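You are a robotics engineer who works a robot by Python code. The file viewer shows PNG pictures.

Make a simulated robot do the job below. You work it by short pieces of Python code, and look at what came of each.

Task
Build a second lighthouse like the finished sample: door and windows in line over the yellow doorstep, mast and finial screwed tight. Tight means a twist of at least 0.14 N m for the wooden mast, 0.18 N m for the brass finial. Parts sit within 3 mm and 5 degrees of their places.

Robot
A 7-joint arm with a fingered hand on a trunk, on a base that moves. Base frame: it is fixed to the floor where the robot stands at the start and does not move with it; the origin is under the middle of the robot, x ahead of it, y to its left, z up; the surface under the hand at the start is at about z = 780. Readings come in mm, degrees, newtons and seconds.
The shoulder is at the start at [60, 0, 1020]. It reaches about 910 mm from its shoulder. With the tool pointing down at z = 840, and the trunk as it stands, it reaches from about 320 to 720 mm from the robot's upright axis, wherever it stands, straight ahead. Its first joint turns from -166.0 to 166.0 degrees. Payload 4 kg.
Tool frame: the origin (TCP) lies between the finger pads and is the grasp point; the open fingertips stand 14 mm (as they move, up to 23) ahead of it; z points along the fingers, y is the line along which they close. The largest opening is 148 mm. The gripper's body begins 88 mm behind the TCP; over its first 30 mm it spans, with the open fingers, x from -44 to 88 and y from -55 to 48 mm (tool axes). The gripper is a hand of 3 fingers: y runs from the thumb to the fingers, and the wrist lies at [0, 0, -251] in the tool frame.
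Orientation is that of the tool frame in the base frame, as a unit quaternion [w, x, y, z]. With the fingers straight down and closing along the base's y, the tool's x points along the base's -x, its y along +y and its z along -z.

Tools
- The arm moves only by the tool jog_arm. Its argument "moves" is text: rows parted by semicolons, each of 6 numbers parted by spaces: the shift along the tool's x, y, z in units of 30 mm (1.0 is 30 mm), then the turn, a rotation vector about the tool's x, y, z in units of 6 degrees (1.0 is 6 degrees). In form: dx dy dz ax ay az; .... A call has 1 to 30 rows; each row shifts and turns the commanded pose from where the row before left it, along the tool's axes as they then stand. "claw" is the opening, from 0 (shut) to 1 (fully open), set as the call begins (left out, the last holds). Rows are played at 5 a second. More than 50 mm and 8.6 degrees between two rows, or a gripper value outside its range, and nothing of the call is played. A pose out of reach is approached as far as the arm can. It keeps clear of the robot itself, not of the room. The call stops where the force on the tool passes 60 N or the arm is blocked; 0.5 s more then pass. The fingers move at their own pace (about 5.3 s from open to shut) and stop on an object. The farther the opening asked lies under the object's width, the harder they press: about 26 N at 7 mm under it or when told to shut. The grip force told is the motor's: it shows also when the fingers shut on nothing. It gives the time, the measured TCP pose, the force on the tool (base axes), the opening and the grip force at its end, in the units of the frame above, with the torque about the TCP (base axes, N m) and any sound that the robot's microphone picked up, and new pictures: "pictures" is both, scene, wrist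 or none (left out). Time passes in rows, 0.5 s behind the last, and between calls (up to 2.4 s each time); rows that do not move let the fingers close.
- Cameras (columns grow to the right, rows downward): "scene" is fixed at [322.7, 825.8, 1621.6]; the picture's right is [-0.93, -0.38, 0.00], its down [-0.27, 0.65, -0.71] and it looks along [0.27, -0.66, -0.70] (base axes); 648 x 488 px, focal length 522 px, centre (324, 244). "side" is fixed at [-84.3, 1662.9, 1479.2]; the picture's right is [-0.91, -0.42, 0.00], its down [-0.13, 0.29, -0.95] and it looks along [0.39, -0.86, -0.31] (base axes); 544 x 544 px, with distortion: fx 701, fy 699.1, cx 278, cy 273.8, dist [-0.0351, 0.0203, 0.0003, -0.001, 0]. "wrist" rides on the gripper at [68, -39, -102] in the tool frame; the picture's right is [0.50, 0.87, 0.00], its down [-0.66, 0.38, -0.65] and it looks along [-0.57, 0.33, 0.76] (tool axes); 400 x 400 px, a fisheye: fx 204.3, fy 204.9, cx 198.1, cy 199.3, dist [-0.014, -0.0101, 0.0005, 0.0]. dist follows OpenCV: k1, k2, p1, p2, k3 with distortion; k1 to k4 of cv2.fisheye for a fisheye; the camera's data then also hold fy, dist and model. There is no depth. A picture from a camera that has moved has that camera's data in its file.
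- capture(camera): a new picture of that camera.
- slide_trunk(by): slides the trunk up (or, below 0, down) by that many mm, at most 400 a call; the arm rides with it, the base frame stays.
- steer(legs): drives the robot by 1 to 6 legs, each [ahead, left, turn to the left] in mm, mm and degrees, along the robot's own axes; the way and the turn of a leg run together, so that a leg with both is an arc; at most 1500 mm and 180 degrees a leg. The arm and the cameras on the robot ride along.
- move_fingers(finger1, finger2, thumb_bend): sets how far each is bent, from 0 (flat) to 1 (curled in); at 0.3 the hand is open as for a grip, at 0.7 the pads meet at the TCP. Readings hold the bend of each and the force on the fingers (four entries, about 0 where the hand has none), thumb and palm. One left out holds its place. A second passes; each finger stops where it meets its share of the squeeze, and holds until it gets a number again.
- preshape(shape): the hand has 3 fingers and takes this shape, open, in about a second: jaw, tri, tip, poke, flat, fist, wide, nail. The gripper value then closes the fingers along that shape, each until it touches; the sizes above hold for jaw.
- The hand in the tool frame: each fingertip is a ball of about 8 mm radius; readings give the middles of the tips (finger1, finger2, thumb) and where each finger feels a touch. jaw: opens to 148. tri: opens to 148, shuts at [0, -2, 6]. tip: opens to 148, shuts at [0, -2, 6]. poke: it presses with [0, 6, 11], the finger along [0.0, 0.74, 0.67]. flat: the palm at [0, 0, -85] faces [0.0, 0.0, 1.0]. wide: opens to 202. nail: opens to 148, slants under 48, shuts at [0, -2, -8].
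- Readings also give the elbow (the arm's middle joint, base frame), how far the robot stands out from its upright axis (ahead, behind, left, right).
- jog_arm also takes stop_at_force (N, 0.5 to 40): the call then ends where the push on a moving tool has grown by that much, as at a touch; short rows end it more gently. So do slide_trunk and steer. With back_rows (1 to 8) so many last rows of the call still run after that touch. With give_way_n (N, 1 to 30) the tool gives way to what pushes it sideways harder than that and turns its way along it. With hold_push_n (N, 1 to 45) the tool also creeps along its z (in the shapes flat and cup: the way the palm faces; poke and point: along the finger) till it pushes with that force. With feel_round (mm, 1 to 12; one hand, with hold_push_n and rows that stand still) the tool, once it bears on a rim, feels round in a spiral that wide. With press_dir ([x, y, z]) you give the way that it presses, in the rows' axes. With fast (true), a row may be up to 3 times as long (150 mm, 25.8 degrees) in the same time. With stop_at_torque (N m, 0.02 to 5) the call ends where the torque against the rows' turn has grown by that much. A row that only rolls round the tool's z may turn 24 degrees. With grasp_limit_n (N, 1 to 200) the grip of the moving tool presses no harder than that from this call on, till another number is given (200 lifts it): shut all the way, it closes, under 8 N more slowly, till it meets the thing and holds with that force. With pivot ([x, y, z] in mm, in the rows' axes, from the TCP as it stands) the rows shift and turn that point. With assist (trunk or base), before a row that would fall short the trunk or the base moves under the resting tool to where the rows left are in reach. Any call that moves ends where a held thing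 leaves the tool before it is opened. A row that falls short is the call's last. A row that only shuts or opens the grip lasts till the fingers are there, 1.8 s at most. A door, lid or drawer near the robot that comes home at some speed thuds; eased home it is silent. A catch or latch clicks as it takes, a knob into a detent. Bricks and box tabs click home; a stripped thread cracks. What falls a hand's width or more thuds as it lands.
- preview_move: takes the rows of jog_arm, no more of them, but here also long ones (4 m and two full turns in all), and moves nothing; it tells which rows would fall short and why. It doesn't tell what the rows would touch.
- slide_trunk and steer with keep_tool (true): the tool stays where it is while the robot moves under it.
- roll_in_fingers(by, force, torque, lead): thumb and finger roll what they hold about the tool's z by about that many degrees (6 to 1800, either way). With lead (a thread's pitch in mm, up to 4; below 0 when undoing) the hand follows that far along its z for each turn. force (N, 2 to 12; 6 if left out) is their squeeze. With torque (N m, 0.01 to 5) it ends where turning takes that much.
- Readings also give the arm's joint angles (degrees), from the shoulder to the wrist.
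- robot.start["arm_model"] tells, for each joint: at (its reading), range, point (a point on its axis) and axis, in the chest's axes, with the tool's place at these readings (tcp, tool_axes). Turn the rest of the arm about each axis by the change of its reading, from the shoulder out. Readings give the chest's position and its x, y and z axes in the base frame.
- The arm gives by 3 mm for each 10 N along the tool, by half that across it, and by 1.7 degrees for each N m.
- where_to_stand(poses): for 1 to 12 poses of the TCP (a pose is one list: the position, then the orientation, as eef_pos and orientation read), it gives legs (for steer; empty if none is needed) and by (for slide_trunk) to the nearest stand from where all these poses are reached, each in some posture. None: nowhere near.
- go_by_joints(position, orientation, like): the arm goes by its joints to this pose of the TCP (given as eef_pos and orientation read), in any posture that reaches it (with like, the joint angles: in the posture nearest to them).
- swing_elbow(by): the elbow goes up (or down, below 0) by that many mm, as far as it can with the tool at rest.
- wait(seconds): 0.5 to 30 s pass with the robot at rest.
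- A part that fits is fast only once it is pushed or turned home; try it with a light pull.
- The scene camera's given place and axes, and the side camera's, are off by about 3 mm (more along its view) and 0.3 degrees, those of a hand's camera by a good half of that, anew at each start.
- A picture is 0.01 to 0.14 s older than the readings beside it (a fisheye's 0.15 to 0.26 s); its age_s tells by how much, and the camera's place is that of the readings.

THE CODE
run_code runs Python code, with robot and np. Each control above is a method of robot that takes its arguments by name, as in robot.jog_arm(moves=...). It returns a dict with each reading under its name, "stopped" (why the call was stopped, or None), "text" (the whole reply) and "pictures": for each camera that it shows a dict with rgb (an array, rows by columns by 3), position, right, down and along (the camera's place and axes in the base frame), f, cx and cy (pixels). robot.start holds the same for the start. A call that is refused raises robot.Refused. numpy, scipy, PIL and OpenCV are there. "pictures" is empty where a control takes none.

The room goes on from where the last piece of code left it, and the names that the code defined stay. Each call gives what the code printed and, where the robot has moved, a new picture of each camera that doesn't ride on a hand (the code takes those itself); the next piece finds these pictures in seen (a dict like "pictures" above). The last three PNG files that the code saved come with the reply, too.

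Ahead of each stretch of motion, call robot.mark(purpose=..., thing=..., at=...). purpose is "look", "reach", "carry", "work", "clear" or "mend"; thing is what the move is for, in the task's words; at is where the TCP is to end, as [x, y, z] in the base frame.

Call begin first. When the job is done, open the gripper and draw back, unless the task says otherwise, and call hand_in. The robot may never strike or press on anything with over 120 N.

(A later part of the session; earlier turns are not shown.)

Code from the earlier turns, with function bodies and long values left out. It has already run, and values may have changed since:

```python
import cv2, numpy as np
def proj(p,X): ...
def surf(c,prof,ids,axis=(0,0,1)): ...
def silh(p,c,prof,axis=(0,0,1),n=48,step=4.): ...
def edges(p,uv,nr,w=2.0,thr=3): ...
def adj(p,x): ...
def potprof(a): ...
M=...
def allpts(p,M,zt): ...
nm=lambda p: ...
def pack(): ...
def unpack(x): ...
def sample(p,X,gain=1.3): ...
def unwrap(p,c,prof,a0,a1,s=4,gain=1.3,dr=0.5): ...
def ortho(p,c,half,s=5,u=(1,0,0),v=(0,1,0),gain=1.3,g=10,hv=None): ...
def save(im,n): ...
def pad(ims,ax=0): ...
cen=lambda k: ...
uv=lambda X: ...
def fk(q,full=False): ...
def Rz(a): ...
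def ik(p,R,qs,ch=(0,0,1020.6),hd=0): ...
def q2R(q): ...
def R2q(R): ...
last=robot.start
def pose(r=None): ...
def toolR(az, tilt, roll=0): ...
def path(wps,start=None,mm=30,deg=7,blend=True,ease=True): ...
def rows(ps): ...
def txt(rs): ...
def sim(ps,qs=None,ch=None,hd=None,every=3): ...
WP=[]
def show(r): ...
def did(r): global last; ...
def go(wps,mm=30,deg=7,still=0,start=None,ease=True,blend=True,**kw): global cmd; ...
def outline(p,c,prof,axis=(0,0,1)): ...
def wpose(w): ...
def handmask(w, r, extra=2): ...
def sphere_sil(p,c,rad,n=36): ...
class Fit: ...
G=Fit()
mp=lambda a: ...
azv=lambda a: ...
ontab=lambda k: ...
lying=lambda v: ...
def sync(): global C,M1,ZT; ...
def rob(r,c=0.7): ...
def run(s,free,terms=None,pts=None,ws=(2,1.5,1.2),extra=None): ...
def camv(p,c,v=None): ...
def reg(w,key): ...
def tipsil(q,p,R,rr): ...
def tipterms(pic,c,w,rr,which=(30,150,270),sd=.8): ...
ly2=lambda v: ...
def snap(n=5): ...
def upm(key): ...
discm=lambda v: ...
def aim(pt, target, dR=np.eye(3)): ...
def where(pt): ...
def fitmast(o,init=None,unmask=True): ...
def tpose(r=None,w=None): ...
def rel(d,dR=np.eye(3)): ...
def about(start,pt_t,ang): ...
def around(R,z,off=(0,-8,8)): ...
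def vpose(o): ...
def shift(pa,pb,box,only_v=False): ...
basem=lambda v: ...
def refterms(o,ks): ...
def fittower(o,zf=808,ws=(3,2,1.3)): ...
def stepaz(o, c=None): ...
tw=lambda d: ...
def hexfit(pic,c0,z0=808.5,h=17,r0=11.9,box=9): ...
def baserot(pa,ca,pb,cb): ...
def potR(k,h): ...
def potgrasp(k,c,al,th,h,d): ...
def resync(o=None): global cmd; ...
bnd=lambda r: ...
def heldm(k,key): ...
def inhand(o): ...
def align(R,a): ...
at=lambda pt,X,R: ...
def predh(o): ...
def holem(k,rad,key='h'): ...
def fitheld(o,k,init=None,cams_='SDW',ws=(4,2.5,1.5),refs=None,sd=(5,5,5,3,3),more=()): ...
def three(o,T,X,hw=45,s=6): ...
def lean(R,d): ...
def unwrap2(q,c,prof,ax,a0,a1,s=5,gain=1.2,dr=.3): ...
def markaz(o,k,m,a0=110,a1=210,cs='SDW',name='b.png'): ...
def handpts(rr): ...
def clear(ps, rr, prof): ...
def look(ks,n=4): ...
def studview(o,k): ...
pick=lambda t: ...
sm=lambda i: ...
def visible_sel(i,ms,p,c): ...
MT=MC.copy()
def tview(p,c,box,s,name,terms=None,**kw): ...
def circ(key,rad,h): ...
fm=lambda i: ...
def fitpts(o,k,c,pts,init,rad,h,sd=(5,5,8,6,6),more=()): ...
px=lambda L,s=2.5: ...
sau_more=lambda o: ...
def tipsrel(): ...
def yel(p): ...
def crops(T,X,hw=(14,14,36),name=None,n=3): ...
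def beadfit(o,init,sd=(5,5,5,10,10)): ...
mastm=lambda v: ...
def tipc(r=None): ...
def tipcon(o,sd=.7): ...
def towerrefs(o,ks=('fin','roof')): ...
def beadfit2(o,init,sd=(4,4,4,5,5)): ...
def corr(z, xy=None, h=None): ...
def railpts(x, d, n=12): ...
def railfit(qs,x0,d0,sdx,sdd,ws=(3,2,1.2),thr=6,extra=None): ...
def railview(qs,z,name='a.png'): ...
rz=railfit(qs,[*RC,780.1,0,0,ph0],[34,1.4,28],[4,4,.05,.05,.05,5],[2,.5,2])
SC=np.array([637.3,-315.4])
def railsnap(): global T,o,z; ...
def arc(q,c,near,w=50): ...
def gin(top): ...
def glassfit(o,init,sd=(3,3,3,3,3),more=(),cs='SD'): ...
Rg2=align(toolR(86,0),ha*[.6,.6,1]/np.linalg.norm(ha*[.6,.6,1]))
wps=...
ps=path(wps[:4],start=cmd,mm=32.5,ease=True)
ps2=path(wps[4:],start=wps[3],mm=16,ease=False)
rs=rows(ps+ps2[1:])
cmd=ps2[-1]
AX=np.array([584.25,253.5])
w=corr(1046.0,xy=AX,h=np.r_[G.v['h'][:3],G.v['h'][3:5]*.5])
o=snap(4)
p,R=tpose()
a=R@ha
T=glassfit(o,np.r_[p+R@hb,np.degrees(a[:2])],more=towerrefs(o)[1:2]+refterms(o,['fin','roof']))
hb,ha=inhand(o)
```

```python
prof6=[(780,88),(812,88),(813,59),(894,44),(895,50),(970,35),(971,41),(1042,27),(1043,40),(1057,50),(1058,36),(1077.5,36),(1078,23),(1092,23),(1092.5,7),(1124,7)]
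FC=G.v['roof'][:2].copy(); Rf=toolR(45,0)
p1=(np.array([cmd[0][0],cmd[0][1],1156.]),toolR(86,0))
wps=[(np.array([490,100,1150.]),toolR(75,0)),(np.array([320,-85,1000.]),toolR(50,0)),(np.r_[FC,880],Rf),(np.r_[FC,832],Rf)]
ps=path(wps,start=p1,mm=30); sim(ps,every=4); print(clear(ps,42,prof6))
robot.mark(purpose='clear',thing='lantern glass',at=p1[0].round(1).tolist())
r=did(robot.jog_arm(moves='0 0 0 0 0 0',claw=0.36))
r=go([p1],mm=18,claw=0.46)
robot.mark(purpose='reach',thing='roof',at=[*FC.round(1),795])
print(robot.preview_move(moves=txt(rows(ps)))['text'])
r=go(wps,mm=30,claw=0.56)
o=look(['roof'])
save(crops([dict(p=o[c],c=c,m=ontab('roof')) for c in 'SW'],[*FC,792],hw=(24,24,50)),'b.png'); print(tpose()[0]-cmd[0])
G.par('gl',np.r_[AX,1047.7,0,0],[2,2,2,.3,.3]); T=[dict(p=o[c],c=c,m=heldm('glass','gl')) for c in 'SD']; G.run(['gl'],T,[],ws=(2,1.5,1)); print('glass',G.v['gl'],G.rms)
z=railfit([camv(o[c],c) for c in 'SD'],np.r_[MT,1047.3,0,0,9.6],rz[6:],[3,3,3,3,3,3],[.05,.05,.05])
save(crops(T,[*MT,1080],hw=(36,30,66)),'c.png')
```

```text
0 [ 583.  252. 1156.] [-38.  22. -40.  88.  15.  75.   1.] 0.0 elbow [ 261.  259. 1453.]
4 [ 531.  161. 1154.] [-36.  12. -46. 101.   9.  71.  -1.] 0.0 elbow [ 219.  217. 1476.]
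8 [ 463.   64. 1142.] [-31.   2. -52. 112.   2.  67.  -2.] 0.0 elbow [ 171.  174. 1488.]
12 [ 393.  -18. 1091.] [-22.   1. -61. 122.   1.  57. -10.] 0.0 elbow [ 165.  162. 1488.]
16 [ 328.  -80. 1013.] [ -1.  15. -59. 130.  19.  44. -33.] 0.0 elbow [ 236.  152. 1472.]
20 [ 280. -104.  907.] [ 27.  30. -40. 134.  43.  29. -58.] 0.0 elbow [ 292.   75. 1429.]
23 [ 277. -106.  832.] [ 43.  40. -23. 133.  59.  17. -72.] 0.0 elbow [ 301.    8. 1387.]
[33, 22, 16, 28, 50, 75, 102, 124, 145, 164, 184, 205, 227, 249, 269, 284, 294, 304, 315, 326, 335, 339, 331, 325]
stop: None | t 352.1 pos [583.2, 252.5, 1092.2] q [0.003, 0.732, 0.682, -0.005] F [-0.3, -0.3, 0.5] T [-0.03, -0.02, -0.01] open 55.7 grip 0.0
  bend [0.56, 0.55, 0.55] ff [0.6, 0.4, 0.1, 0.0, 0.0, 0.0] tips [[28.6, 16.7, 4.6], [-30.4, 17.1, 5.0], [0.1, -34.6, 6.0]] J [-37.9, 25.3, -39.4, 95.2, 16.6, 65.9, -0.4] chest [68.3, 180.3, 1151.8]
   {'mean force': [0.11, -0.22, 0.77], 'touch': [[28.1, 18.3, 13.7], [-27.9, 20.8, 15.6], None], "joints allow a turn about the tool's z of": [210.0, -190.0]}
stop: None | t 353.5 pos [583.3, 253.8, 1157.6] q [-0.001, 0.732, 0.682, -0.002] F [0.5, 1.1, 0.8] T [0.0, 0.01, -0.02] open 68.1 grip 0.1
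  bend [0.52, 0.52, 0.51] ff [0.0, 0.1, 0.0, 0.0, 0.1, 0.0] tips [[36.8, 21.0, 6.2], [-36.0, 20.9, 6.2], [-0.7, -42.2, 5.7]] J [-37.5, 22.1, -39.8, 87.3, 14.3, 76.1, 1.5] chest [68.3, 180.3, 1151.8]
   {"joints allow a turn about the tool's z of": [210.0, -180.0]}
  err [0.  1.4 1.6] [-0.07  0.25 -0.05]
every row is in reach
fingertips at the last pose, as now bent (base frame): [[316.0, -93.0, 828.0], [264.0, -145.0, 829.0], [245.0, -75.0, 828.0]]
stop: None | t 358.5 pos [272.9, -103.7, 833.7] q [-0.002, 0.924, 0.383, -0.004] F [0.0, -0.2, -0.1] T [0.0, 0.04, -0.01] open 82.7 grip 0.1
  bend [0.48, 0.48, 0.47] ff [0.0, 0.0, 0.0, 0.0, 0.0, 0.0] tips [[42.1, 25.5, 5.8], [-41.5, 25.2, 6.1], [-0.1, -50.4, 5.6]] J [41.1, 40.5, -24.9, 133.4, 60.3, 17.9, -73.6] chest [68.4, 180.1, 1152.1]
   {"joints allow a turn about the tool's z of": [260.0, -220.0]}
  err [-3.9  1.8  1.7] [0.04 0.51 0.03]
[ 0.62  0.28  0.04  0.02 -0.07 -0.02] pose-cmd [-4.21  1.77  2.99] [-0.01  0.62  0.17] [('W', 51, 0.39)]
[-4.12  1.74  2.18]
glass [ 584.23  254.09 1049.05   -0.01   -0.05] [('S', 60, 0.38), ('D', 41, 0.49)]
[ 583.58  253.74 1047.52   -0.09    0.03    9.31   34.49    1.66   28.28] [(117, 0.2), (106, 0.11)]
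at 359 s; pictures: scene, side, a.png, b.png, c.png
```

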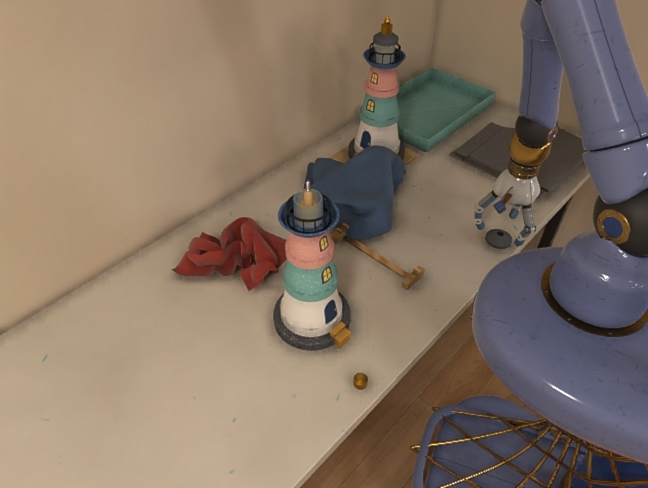

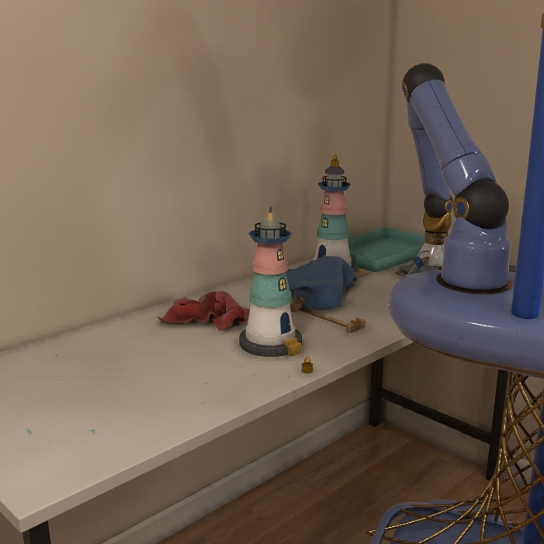

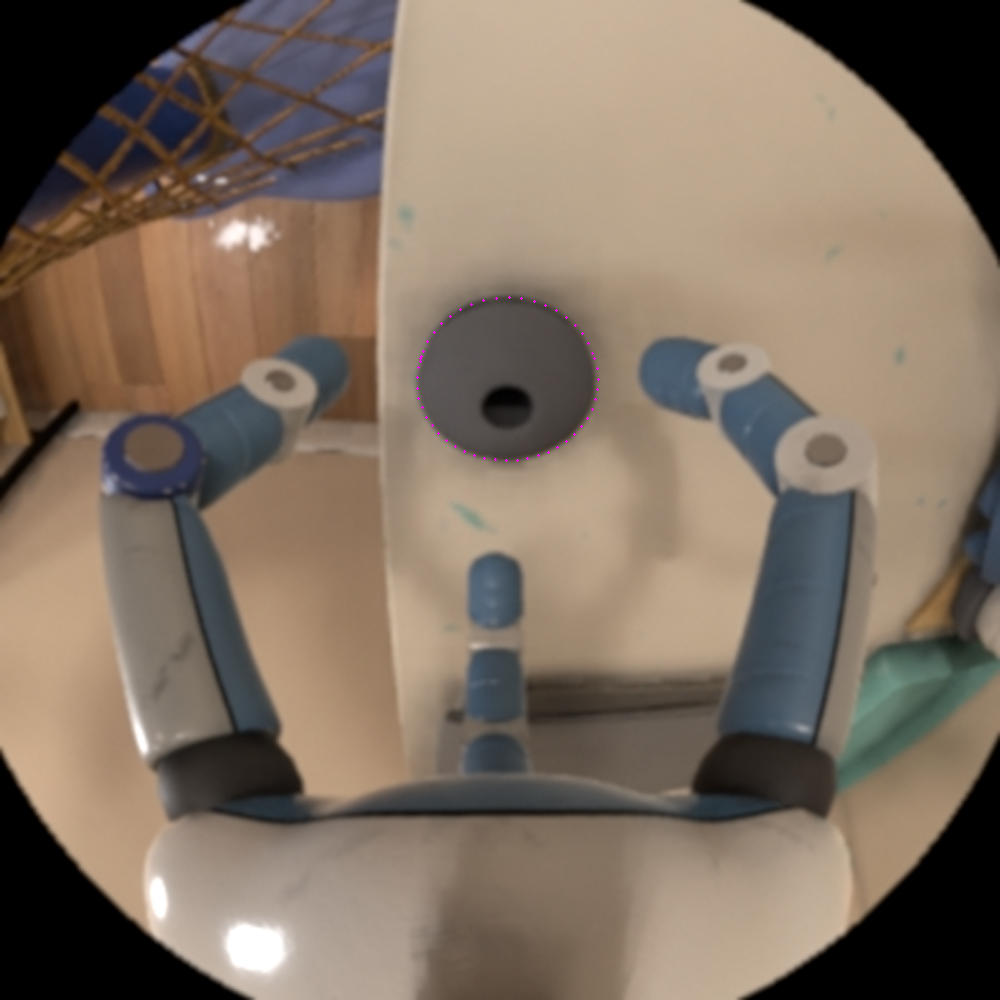

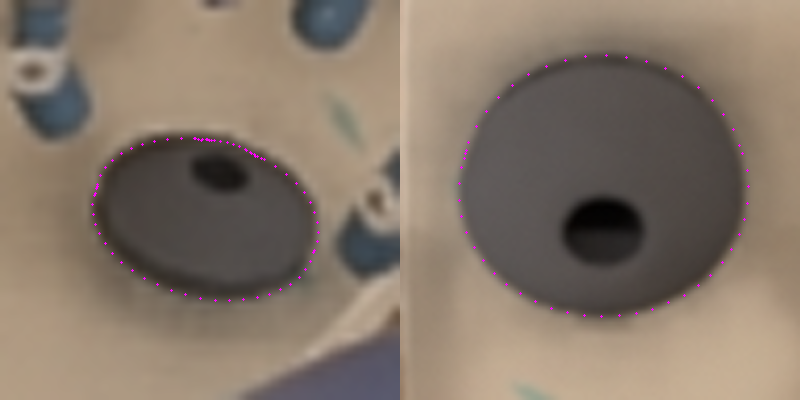

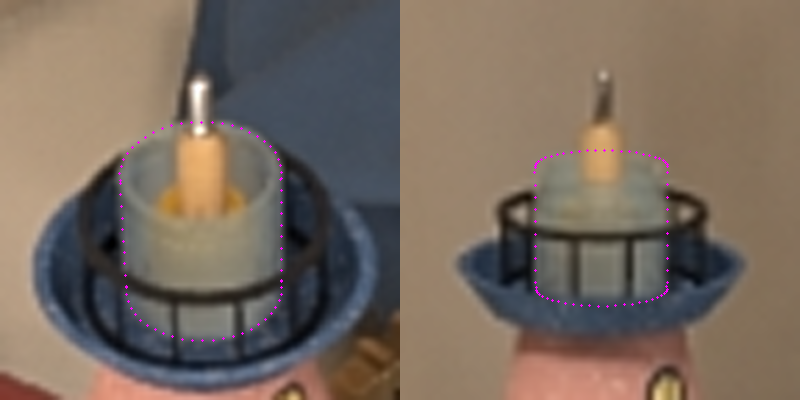

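```python
ims=[]
for c in 'SD':
    q=camv(o[c],c); u=proj(q,[*FC,792])[0].round().astype(int); hw=18
    st=np.array([np.asarray(w[c]['rgb'],float)[u[1]-hw:u[1]+hw,u[0]-hw:u[0]+hw] for w in WP])
    if c=='D': save(pad([pad([cv2.resize(s.astype(np.uint8),None,fx=2,fy=2) for s in st[i:i+14]],1) for i in range(0,len(st),14)],0),'b.png')
    ref=st[0]; e=np.abs(st-ref).mean((1,2,3)); k=np.flatnonzero(e<4); print(c,k)
    qq=dict(q); qq['rgb']=np.mean([np.asarray(WP[i][c]['rgb'],float) for i in k],0); qq.pop('g',None)
    d=np.array([*FC,792])-q['position']; d[2]=0; d/=np.linalg.norm(d)
    ims.append(ortho(qq,[*FC,780.1],40,6,u=(d[1],-d[0],0),v=(0,0,1),gain=1.5,g=5))
w=[w for w in WP if abs(w['r']['time_s']-334.7)<.2][0]; q=camv(w['W'],'W'); d=np.r_[SC,0]-q['position']; d[2]=0; d/=np.linalg.norm(d)
ims.append(ortho(q,[*SC,1096.5],40,6,u=(d[1],-d[0],0),v=(0,0,1),gain=1.5,g=5))
q=camv(WP[12]['D'],'D'); d=np.r_[SC,0]-q['position']; d[2]=0; d/=np.linalg.norm(d)
ims.append(ortho(q,[*SC,1096.5],40,6,u=(d[1],-d[0],0),v=(0,0,1),gain=1.5,g=5))
save(pad([pad(ims[:2],1),pad(ims[2:],1)],0),'a.png')
```

```text
S [ 0  1  2  3  4  5  6  7  8  9 10 11 12]
D [ 0  1  2  3  4  5  6  7  8  9 10 11 12]
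at 359 s; pictures: b.png, a.png
```

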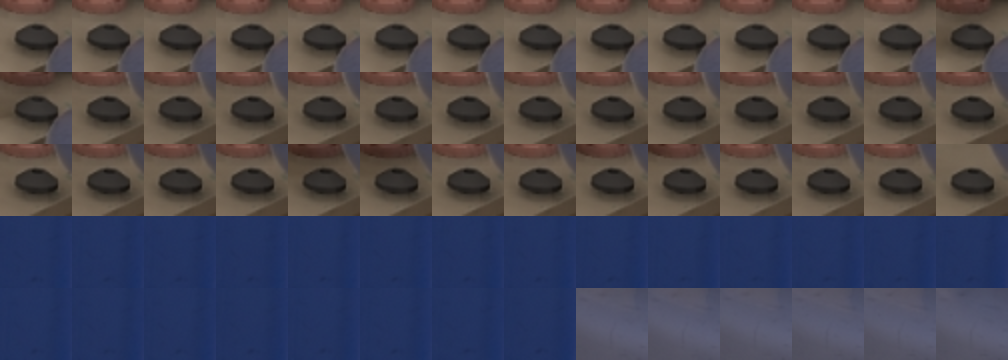

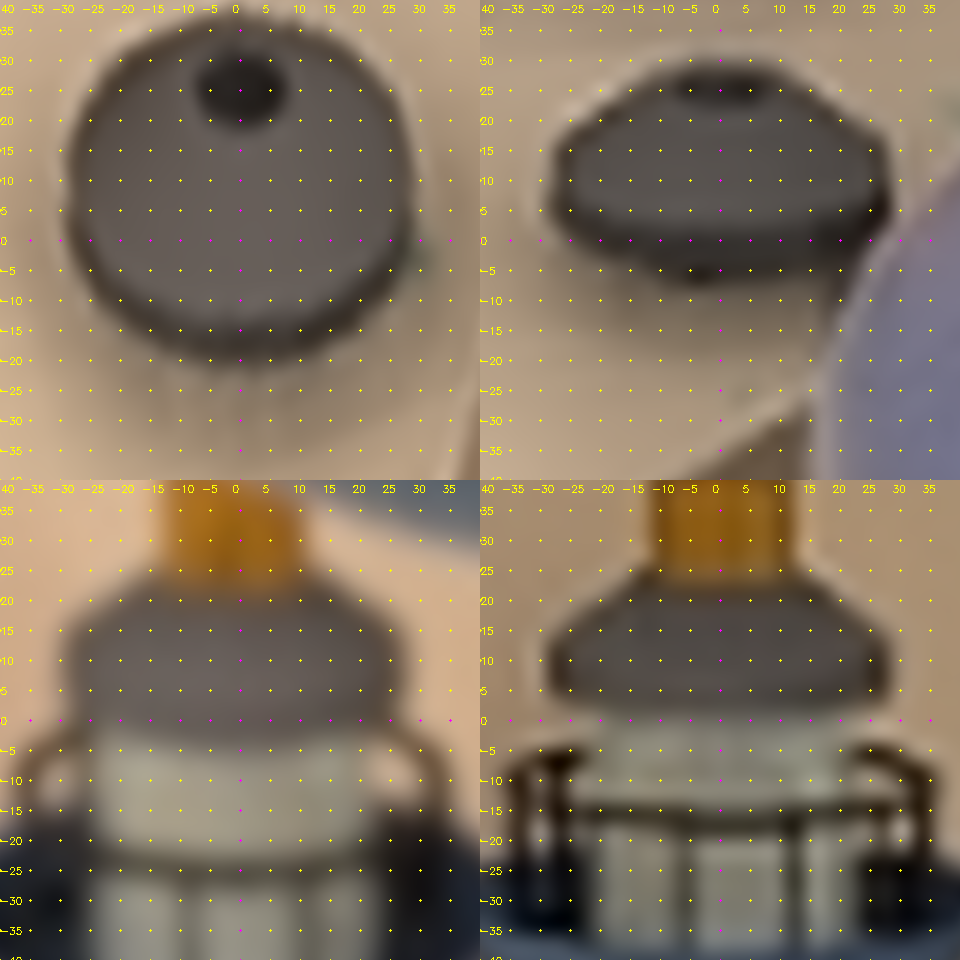

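```python
M['roof']=([*FC,28.5,4,12,13,25],lambda v:[(v[0],v[1]),(v[0],v[2]),(v[3],v[4])])
G.par('roof',[*FC,28.6,4.2,12.2,12.5,25.2],[1.5,1.5,1,.5,.5,1,1]); G.par('rh',[7.4],1)
rhole=lambda v:([*v['roof'][:2],780.1+v['roof'][-1]],[(v['rh'][0],0),(v['rh'][0],.01)],(0,0,1))
T=[dict(p=w[c],c=c,m=ontab('roof')) for w,c in ((WP[20],'S'),(WP[20],'D'),(WP[41],'D'),(o,'S'),(o,'W'))]+[dict(p=o[c],c=c,m=rhole) for c in 'SW']
G.run(['roof','rh',o['W']['key']],T,[],ws=(2,1.5,1.2)); print(G.v['roof'],G.v['rh'],G.rms,vpose(o)[0]-cmd[0])
FC=G.v['roof'][:2].copy(); resync(o)
r=go([(np.r_[FC,816],Rf),(np.r_[FC,803],Rf)],mm=11)
o=look(['roof']); resync(o); print(cmd[0])
r=go([(np.r_[FC,795.6],Rf)],mm=3,ease=False,stop_at_force=2)
o=look(['roof']); print(tpose()[0],vpose(o)[0])
```

```text
[ 276.6  -105.5    28.77    4.48   12.58   13.02   24.76] [7.47] [('S', 48, 0.16), ('D', 38, 0.27), ('D', 38, 0.27), ('S', 48, 0.15), ('W', 53, 0.12), ('S', 12, 0.21), ('W', 38, 0.12)] [-4.36  1.25  3.33]
stop: None | t 359.7 pos [277.9, -104.6, 802.5] q [0.002, 0.925, 0.38, 0.001] F [0.3, 0.4, 0.1] T [-0.02, 0.02, 0.01] open 82.7 grip 0.0
  bend [0.48, 0.48, 0.47] ff [0.0, 0.1, 0.0, 0.0, 0.1, 0.0] tips [[42.1, 25.5, 5.8], [-41.5, 25.2, 6.1], [-0.1, -50.4, 5.6]] J [49.3, 44.7, -15.3, 131.6, 67.7, 11.6, -81.0] chest [68.4, 180.2, 1152.0]
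   {"joints allow a turn about the tool's z of": [260.0, -230.0]}
  err [ 1.3  0.9 -0.5] [-0.17 -0.19 -0.33]
[ 0.04 -0.56  0.75 -0.06 -0.01 -0.  ] pose-cmd [ 0.62  0.9  -0.74] [ 0.01  0.03 -0.27] [('W', 53, 0.26)]
[ 277.39 -104.69  802.4 ]
stop: None | t 360.6 pos [278.2, -107.9, 796.1] q [0.002, 0.923, 0.385, 0.001] F [-0.7, 0.2, 0.9] T [-0.01, 0.0, 0.0] open 82.7 grip 0.0
  bend [0.48, 0.48, 0.47] ff [0.0, 0.0, 0.0, 0.0, 0.0, 0.1] tips [[42.1, 25.5, 5.8], [-41.5, 25.2, 6.1], [-0.1, -50.4, 5.6]] J [51.1, 45.8, -13.6, 130.9, 68.3, 10.5, -82.6] chest [68.4, 180.1, 1152.0]
   {"joints allow a turn about the tool's z of": [260.0, -230.0]}
  err [ 1.6 -2.4  0.5] [-0.17 -0.19  0.28]
[-0.27  0.49  0.34  0.05  0.02  0.  ] pose-cmd [ 0.42 -0.37  0.2 ] [-0.02  0.07  0.26] [('W', 50, 0.17)]
[ 277.72 -106.76  795.69] [ 277.03 -105.87  795.8 ]
at 361 s; pictures: scene, side, a.png
```

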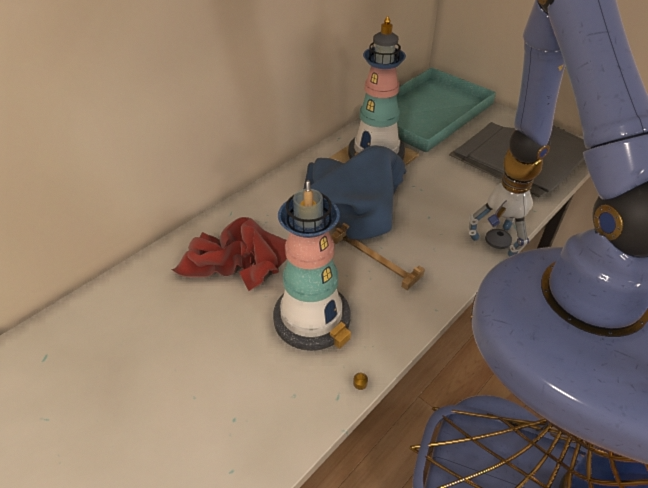

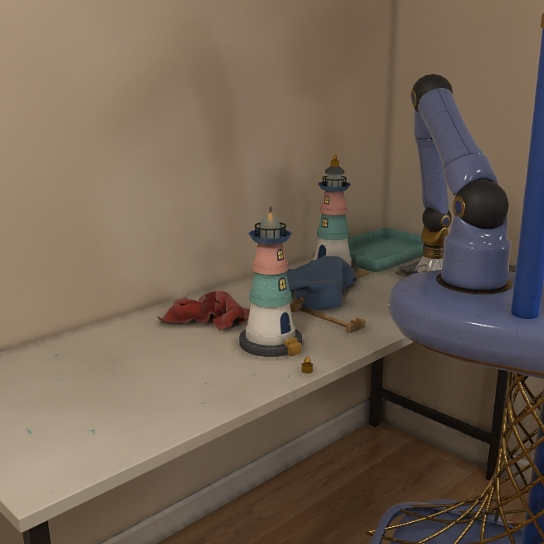

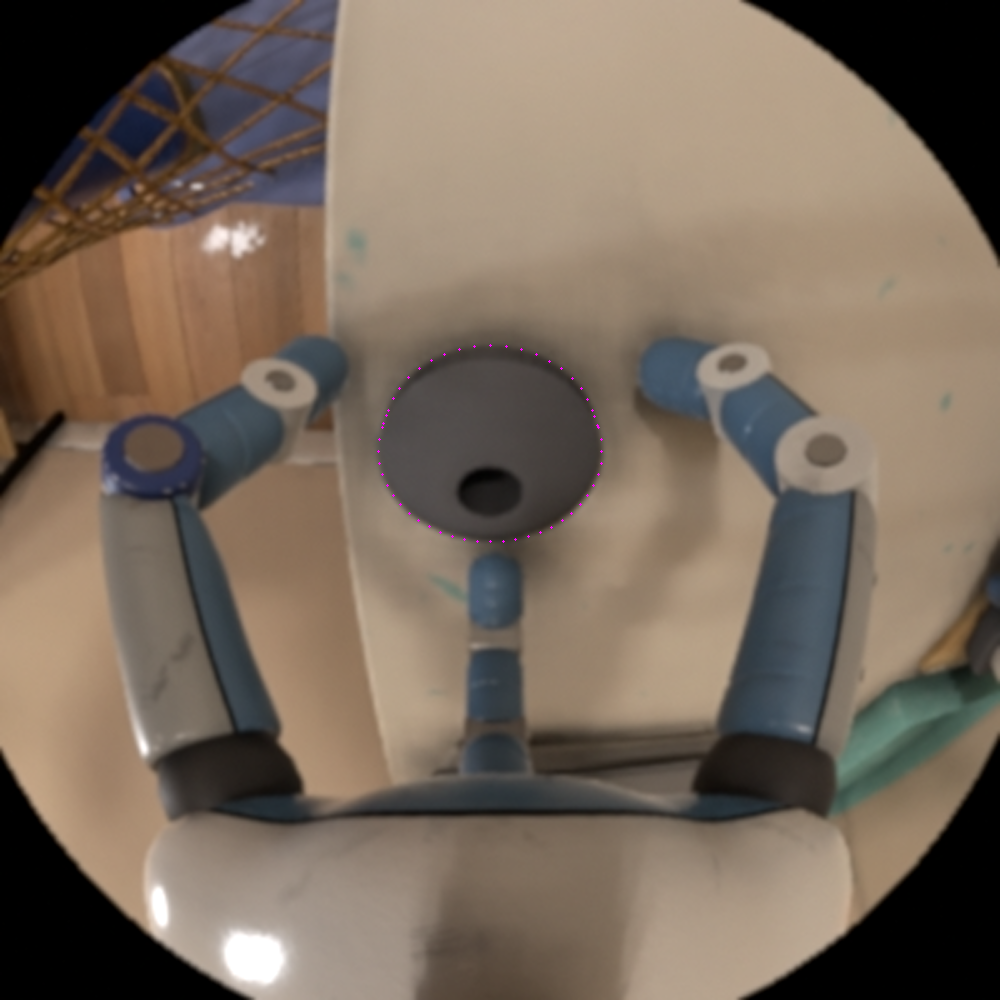

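```python
r=did(robot.jog_arm(moves='0 0 0 0 0 0;0 0 0 0 0 0',claw=0,grasp_limit_n=6))
def rooffit(o,init,sd=(3,3,3,3,3),more=(),cs='SD',hole='SW'):
    G.par('h',init,list(sd))
    T=[dict(p=o[c],c=c,m=heldm('roof','h')) for c in cs]+[dict(p=o['W'],c='W',m=heldm('roof','h'))]+[dict(p=o[c],c=c,m=holem('roof',G.v['rh'][0]),nomask=1) for c in hole]+list(more)
    G.run(['h',o['W']['key']],T,[],ws=(3,2,1.5),extra=tipcon(o,1)); print(G.v['h'],G.v[o['W']['key']],G.rms); return T
o=snap(4); T=rooffit(o,np.r_[FC,780.8,0,0],cs='S'); hb,ha=inhand(o); tipsrel(); save(crops(T,[*FC,792],hw=(28,20,56)),'b.png')
```

```text
stop: None | t 362.4 pos [278.3, -107.8, 796.1] q [0.003, 0.923, 0.385, 0.001] F [1.2, -0.1, -1.2] T [0.04, 0.01, 0.01] open 52.5 grip 6.9
  bend [0.56, 0.56, 0.56] ff [4.6, 5.5, 0.1, 0.0, 4.7, 0.0] tips [[29.3, 16.9, 6.1], [-30.3, 17.5, 6.0], [-0.6, -34.8, 5.9]] J [51.1, 45.8, -13.6, 130.9, 68.4, 10.5, -82.7] chest [68.3, 180.2, 1152.0]
   {'mean force': [-0.02, -0.09, 0.48], 'touch': [[23.9, 15.5, 6.1], [-24.9, 13.6, 5.8], [0.6, -28.8, 5.6]], "joints allow a turn about the tool's z of": [260.0, -230.0]}
[ 277.81 -105.22  781.87    0.04    0.22] [-0.06  0.31  0.    0.03  0.01  0.  ] [('S', 45, 0.33), ('W', 29, 0.17), ('S', 14, 0.23), ('W', 45, 0.22)]
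in hand: base [ 0.44  0.12 14.04] axis [ 0. -0. -1.] axis at palm [  0.73  -0.13 -85.  ]
tip radial, height 33.4 8.0
tip radial, height 35.3 7.9
tip radial, height 34.9 8.2
at 362 s; pictures: scene, side, b.png
```

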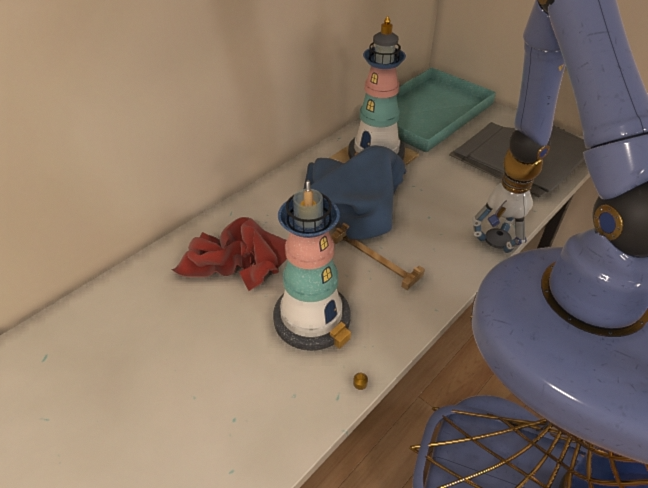

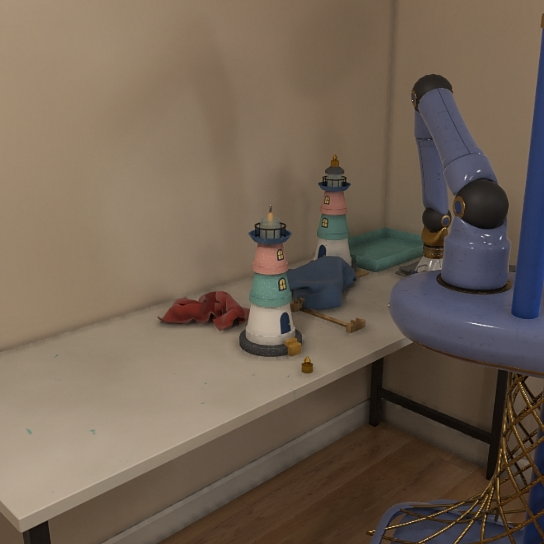

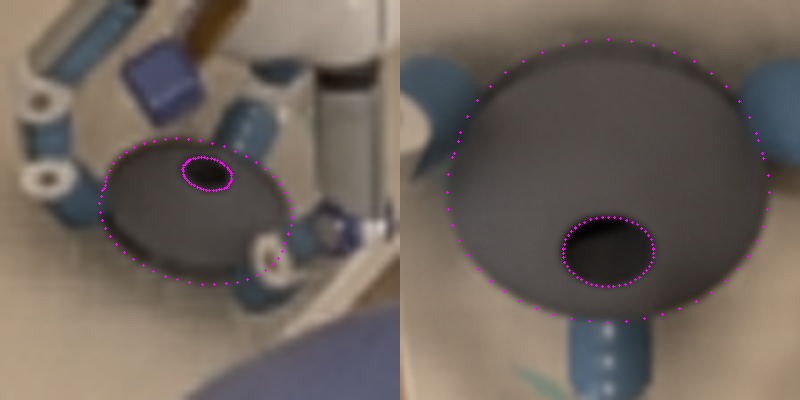

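```python
Rf2=toolR(86,0)
robot.mark(purpose='carry',thing='roof onto the glass',at=at(hb,[*MT,1087],Rf2)[0].round(1).tolist())
wps=[rel([2,2,70]),(np.array([350,-30,1060.]),toolR(58,0)),(np.array([510,145,1168.]),toolR(80,0)),at(hb,[MT[0]-5,MT[1]-7,1147],Rf2),at(hb,[*MT,1133],Rf2)]
ps=path(wps,start=cmd,mm=28); sim(ps,every=6); print(len(ps),clear(ps,35,prof6))
r=go(wps,mm=28)
def toprefs(o): return [dict(p=o['W'],c='W',m=heldm('saucer','sau'),sel=arc(o['W'],MT,1,70))]+refterms(o,['fin'])
o=snap(4); p,R=tpose(); a=R@ha
T=rooffit(o,np.r_[p+R@hb,np.degrees(a[:2])],more=toprefs(o)); hb,ha=inhand(o); tipsrel()
stud=lambda o:[dict(p=o[c],c=c,m=lambda v:([*MT,1104.5],[(3,0),(3,19.2)],(0,0,1))) for c in 'SDW']
save(crops(T+stud(o),[*MT,1125],hw=(34,28,66)),'b.png')
```

```text
0 [ 277. -105.  796.] [ 51.  46. -14. 131.  68.  11. -82.] 0.0 elbow [ 294.  -27. 1362.]
6 [294. -88. 946.] [ 15.  24. -49. 135.  34.  33. -50.] 0.0 elbow [ 274.  115. 1451.]
12 [ 365.  -15. 1078.] [-14.  -4. -53. 128.  -4.  54.  -7.] 0.0 elbow [ 137.  153. 1489.]
18 [ 466.   92. 1157.] [-25.  -1. -41. 111.  -0.  69.   2.] 0.0 elbow [ 160.  170. 1489.]
24 [ 565.  225. 1165.] [-31.  16. -33.  92.   9.  75.   4.] 0.0 elbow [ 244.  230. 1467.]
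26 [ 584.  253. 1147.] [-32.  21. -31.  89.  11.  73.   4.] 0.0 elbow [ 264.  245. 1456.]
27 [312, 317, 326, 337, 334, 324, 314, 304, 295, 285, 275, 258, 239, 222, 203, 185, 168, 152, 135, 117, 93, 71, 50, 32, 25, 26, 22]
stop: None | t 368.1 pos [583.5, 253.3, 1148.0] q [0.004, 0.731, 0.683, 0.0] F [0.4, 0.4, -0.5] T [0.01, -0.04, -0.01] open 52.9 grip 5.9
  bend [0.56, 0.56, 0.55] ff [5.2, 5.4, 0.1, 0.1, 5.9, 0.2] tips [[29.0, 16.4, 5.5], [-30.3, 17.5, 6.0], [-0.6, -34.8, 5.9]] J [-36.8, 21.7, -38.3, 89.1, 13.6, 73.7, 1.8] chest [68.3, 180.4, 1151.5]
   {'touch': [[24.7, 13.9, 5.8], [-25.6, 13.6, 5.4], [1.1, -29.3, 6.5]], "joints allow a turn about the tool's z of": [210.0, -180.0]}
  err [-0.5  0.2  1. ] [-0.34 -0.31  0.11]
[ 583.07  252.65 1134.32   -0.82    0.75] [-0.44 -0.01  0.82  0.05  0.09  0.1 ] [('S', 44, 0.37), ('D', 31, 0.64), ('W', 31, 0.29), ('S', 20, 0.11), ('W', 45, 0.3), ('W', 17, 0.35), ('W', 23, 0.38)]
in hand: base [ 0.1  -0.01 14.31] axis [ 0.01 -0.01 -1.  ] axis at palm [  0.66  -1.23 -85.  ]
tip radial, height 33.2 8.8
tip radial, height 35.2 7.9
tip radial, height 34.7 8.8
at 368 s; pictures: scene, side, b.png
```

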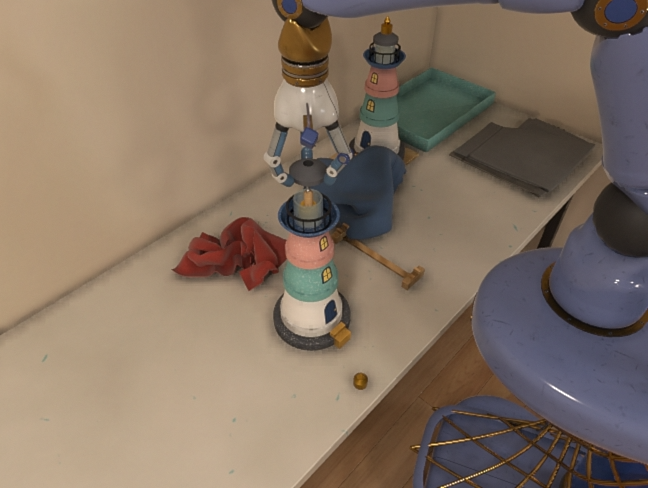

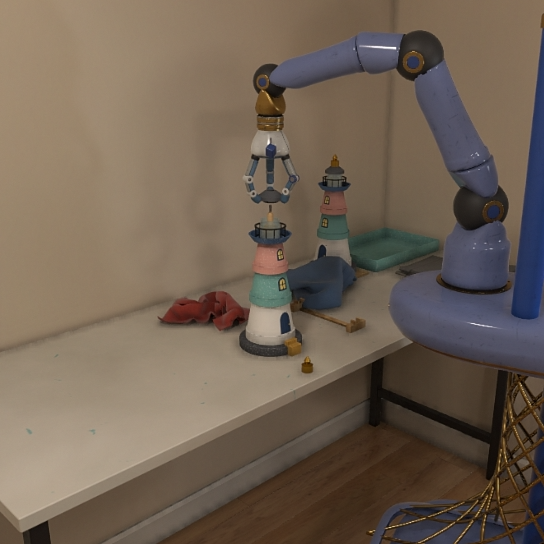

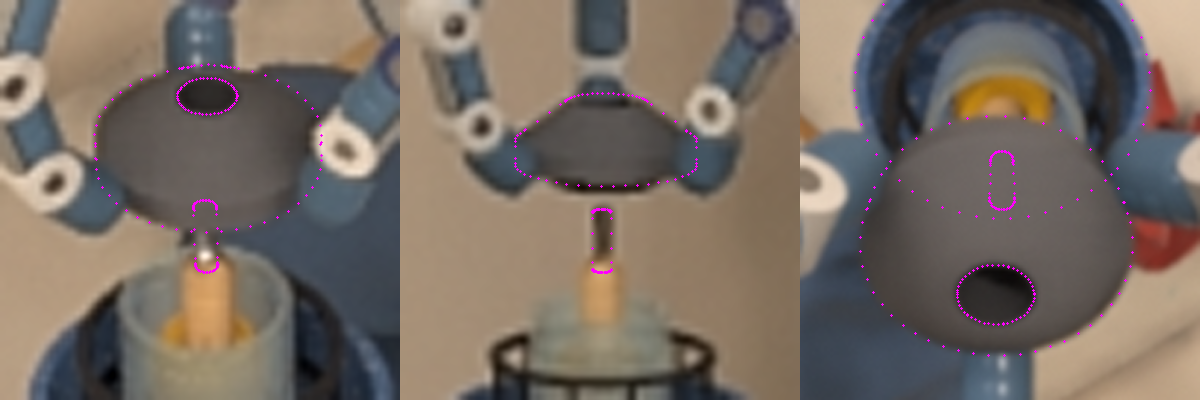

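```python
w=corr(1085.0,xy=[584.2,253.6],h=np.r_[G.v['h'][:3],G.v['h'][3:5]*.6])
r=go([(w[0]+[0,0,36],w[1]),w],mm=4,ease=False,blend=False,stop_at_force=3)
o=snap(4); p,R=tpose(); a=R@ha
T=rooffit(o,np.r_[p+R@hb,np.degrees(a[:2])],more=toprefs(o),hole='W'); hb,ha=inhand(o); tipsrel()
save(crops(T+stud(o),[*MT,1100],hw=(34,28,66)),'b.png')
```

```text
stop: stopped in row 13: the force on the tool changed by as much as was asked; the commanded pose now lies on the row's line, as far along as the tool got | t 371.5 pos [584.2, 253.5, 1101.3] q [0.0, 0.731, 0.683, 0.003] F [0.1, -0.6, 1.5] T [-0.01, 0.05, 0.0] open 52.9 grip 5.5
  bend [0.56, 0.56, 0.55] ff [5.1, 5.3, 0.0, 0.1, 6.1, 0.1] tips [[29.0, 16.4, 5.5], [-30.3, 17.5, 6.0], [-0.6, -34.8, 5.9]] J [-35.7, 23.8, -36.7, 94.7, 15.6, 66.4, 0.2] chest [68.3, 180.3, 1151.5]
   {'touch': [[24.0, 13.4, 5.7], [-24.5, 13.1, 5.1], [1.7, -29.6, 5.8]], "joints allow a turn about the tool's z of": [210.0, -190.0], 'stopped in row 13': "the force on the tool changed by as much as was asked; the commanded pose now lies on the row's line, as far along as the tool got"}
[ 583.15  253.5  1087.6    -0.09    0.97] [ 0.18  0.28  0.77  0.01 -0.03 -0.04] [('S', 47, 0.46), ('D', 32, 0.25), ('W', 28, 0.33), ('W', 37, 0.45), ('W', 18, 0.35), ('W', 29, 0.44)]
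in hand: base [ 0.12  0.03 14.17] axis [ 0.02 -0.   -1.  ] axis at palm [  2.02  -0.14 -85.  ]
tip radial, height 33.1 9.2
tip radial, height 35.2 7.6
tip radial, height 34.8 8.3
at 372 s; pictures: scene, side, b.png
```

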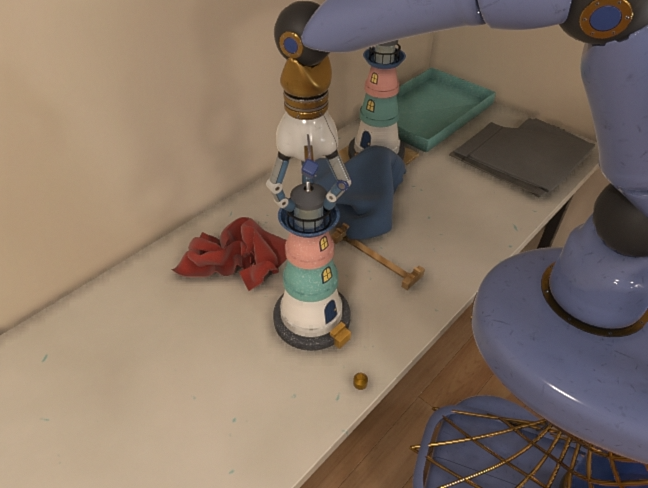

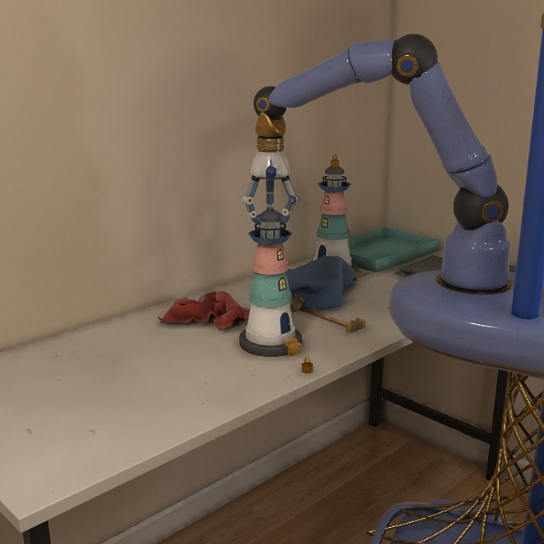

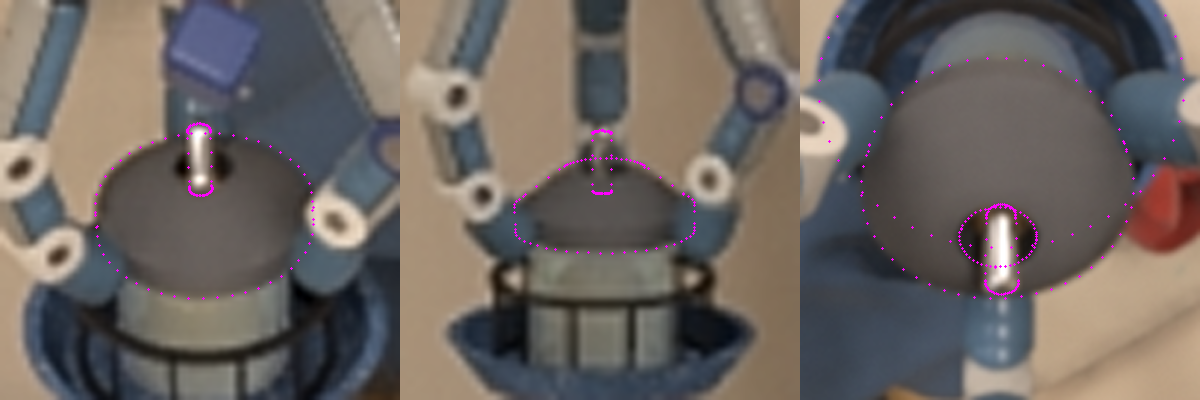

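```python
print(last['shape'])
NC=G.v['fin'][:2].copy(); X=np.r_[NC,795]; L=[]
for i,w in enumerate(WP):
    q=w['W']; u=proj(q,X)[0]; d=np.linalg.norm(q['position']-X)
    if np.hypot(*(u-200))<190: L.append((round(d),i))
L.sort(); print(L[:12]); ims=[]
for d,i in L[:8]:
    q=camv(WP[i]['W'],'W'); ims.append(ortho(q,[*NC,795],24,6,gain=1.5,g=10))
rowa=pad([pad(ims[:4],1),pad(ims[4:],1)],0); ims=[]
for c,C in (('S',np.r_[NC,800.1]),('D',np.r_[NC,800.1]),('S',np.r_[SC,1142]),('D',np.r_[SC,1142])):
    ws_=WP[-7:] if C[2]<900 else WP[10:15]
    q=dict(camv(o[c],c)); q['rgb']=np.median([np.asarray(w[c]['rgb'],float) for w in ws_],0); q.pop('g',None); d=C-q['position']; d[2]=0; d/=np.linalg.norm(d)
    ims.append(ortho(q,C,24,6,u=(d[1],-d[0],0),v=(0,0,1),gain=1.6,g=10,hv=36))
save(pad([rowa,pad(ims,1)],0),'a.png')
```

```text
tip
[(323, 12), (330, 8), (330, 9), (331, 11), (332, 10), (363, 7), (364, 5), (364, 6), (370, 4), (384, 55), (392, 59), (395, 63)]
at 372 s; pictures: a.png
```

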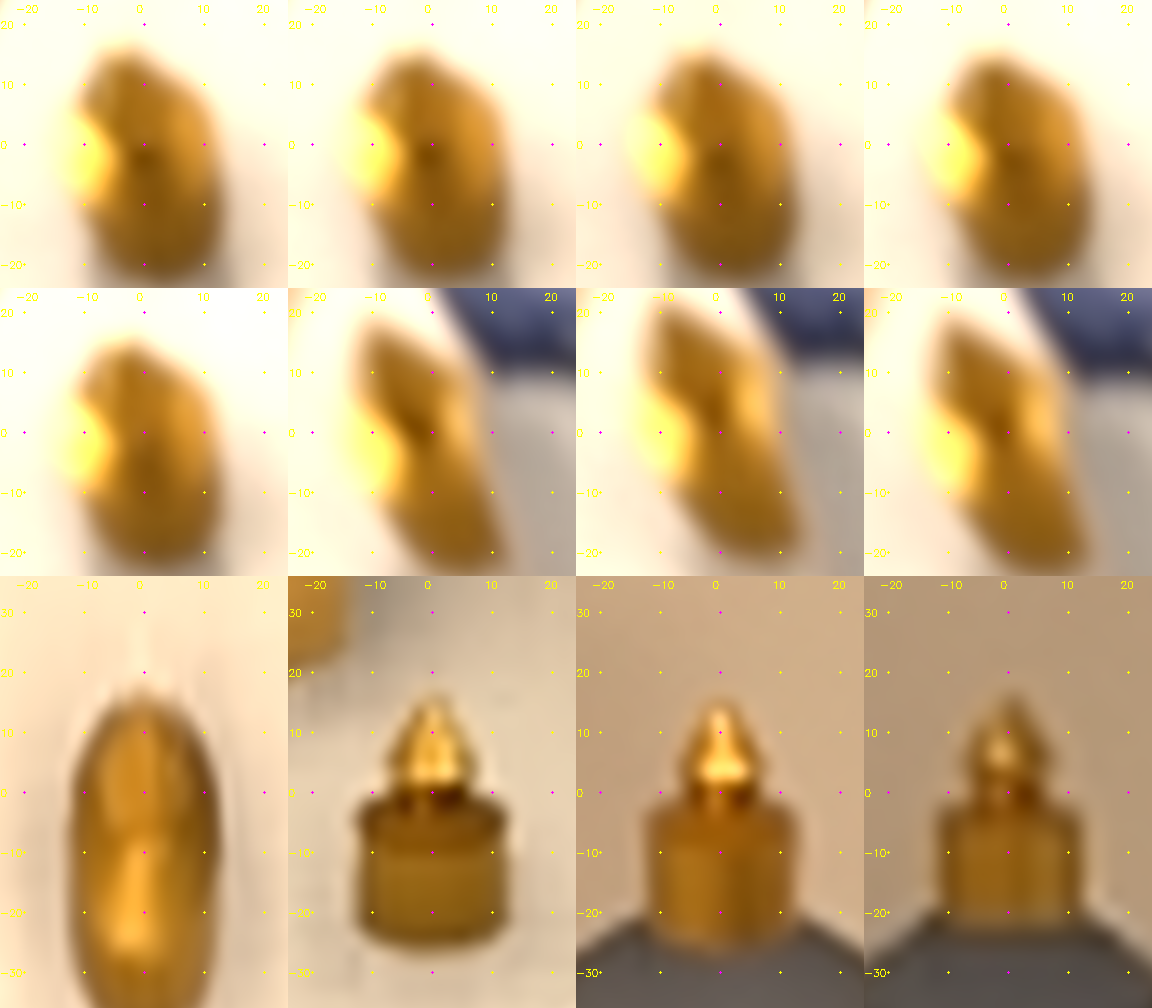

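```python
prof7=[(780,88),(812,88),(813,59),(894,44),(895,50),(970,35),(971,41),(1042,27),(1043,40),(1057,50),(1058,36),(1077.5,36),(1078,23),(1091,23),(1092,29),(1100,29),(1112.5,13),(1113,3),(1124,3)]
Rn=toolR(146,0)
p1=(np.array([cmd[0][0],cmd[0][1],1156.]),toolR(88,0))
wps=[(np.array([490,324,1140.]),toolR(112,0)),(np.r_[NC+[-4,3],1010.],toolR(138,0)),(np.r_[NC,890],Rn),(np.r_[NC,830],Rn)]
ps=path(wps,start=p1,mm=28); sim(ps,every=4); print(clear(ps,40,prof7)); print(clear([(np.r_[NC,796],Rn)],30,prof7))
robot.mark(purpose='clear',thing='roof',at=p1[0].round(1).tolist())
r=did(robot.jog_arm(moves='0 0 0 0 0 0',claw=0.45))
r=go([p1],mm=18)
robot.mark(purpose='reach',thing='brass finial',at=[*NC.round(1),797])
r=go(wps,mm=28,claw=0.31)
o=look(['fin'])
save(crops([dict(p=o[c],c=c,m=ontab('fin')) for c in 'SDW'],[*NC,795],hw=(20,20,28)),'b.png'); print(tpose()[0]-cmd[0])
```

```text
0 [ 584.  254. 1156.] [-36.  22. -37.  88.  13.  75.   0.] 0.0 elbow [ 262.  254. 1454.]
4 [ 511.  309. 1147.] [-46.  10. -32. 102.   6.  69.  -2.] 0.0 elbow [ 204.  234. 1477.]
8 [ 455.  348. 1079.] [-51.   8. -27. 117.   4.  56. -14.] 0.0 elbow [ 190.  234. 1480.]
12 [444. 356. 975.] [-47.  19. -21. 125.  11.  38. -31.] 0.0 elbow [ 232.  276. 1460.]
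16 [447. 353. 870.] [-37.  34. -11. 126.  18.  21. -44.] 0.0 elbow [ 305.  311. 1410.]
18 [447. 353. 830.] [-34.  41.  -8. 125.  20.  15. -46.] 0.0 elbow [ 333.  320. 1383.]
[35, 26, 16, 24, 37, 48, 53, 58, 56, 57, 59, 64, 73, 72, 72, 68, 62, 46, 38]
[32]
stop: None | t 372.6 pos [584.2, 253.5, 1100.9] q [0.0, 0.731, 0.683, 0.003] F [-0.8, 0.3, 0.0] T [-0.01, 0.03, -0.04] open 66.0 grip 0.1
  bend [0.52, 0.52, 0.52] ff [0.0, 0.0, 0.0, 0.1, 0.1, 0.0] tips [[35.9, 20.3, 6.0], [-36.0, 19.7, 6.0], [0.4, -40.3, 6.3]] J [-35.7, 23.8, -36.7, 94.8, 15.6, 66.3, 0.2] chest [68.4, 180.3, 1151.5]
   {'mean force': [0.09, -0.06, 0.74], "joints allow a turn about the tool's z of": [210.0, -190.0]}
stop: None | t 373.9 pos [584.0, 255.4, 1154.1] q [-0.001, 0.72, 0.694, 0.0] F [0.5, 0.2, -0.2] T [-0.01, 0.02, 0.02] open 66.2 grip 0.1
  bend [0.52, 0.52, 0.52] ff [0.1, 0.0, 0.1, 0.0, 0.1, 0.0] tips [[35.9, 20.3, 6.0], [-35.9, 20.9, 5.9], [0.4, -40.3, 6.3]] J [-35.4, 21.5, -36.7, 87.8, 13.2, 75.2, 0.5] chest [68.4, 180.4, 1151.5]
   {"joints allow a turn about the tool's z of": [210.0, -180.0]}
  err [-0.2  1.9 -1.9] [ 0.08  0.08 -0.11]
stop: None | t 377.9 pos [444.0, 354.0, 829.4] q [-0.005, 0.295, 0.955, 0.0] F [0.7, 0.3, 0.7] T [0.01, -0.02, 0.01] open 45.8 grip 0.0
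  bend [0.58, 0.58, 0.58] ff [0.1, 0.0, 0.0, 0.1, 0.1, 0.0] tips [[27.2, 15.2, 6.1], [-26.8, 15.4, 5.7], [0.1, -30.8, 5.6]] J [-34.1, 40.7, -7.9, 125.4, 21.2, 15.6, -47.1] chest [68.0, 181.0, 1151.0]
   {"joints allow a turn about the tool's z of": [260.0, -210.0]}
  err [-3.   0.8 -0.6] [ 0.17  0.55 -0.33]
Traceback (most recent call last):
  File "code121", line 11, in <module>
    o=look(['fin'])
  File "code61", line 7, in look
    o=snap(n); T=refterms(o,ks); G.run([o['W']['key']],T,[],ws=(3,2,1.3)); print(G.v[o['W']['key']],'pose-cmd',vpose(o)[0]-cmd[0],np.degrees(Rot.from_matrix(vpose(o)[1]@cmd[1].T).as_rotvec()),G.rms)
  File "code22", line 6, in snap
    o['W']['mask']=handmask(o['W'],last); reg(o['W'],'w_%d'%(len(WP)+10)); return o
                   ~~~~~~~~^^^^^^^^^^^^^
  File "code14", line 10, in handmask
    p,R=wpose(w); wa=adj(w,C['W']); m=np.zeros((400,400),np.uint8)
                           ~^^^^^
IndexError: only integers, slices (`:`), ellipsis (`...`), numpy.newaxis (`None`) and integer or boolean arrays are valid indices
at 378 s; pictures: scene, side
```

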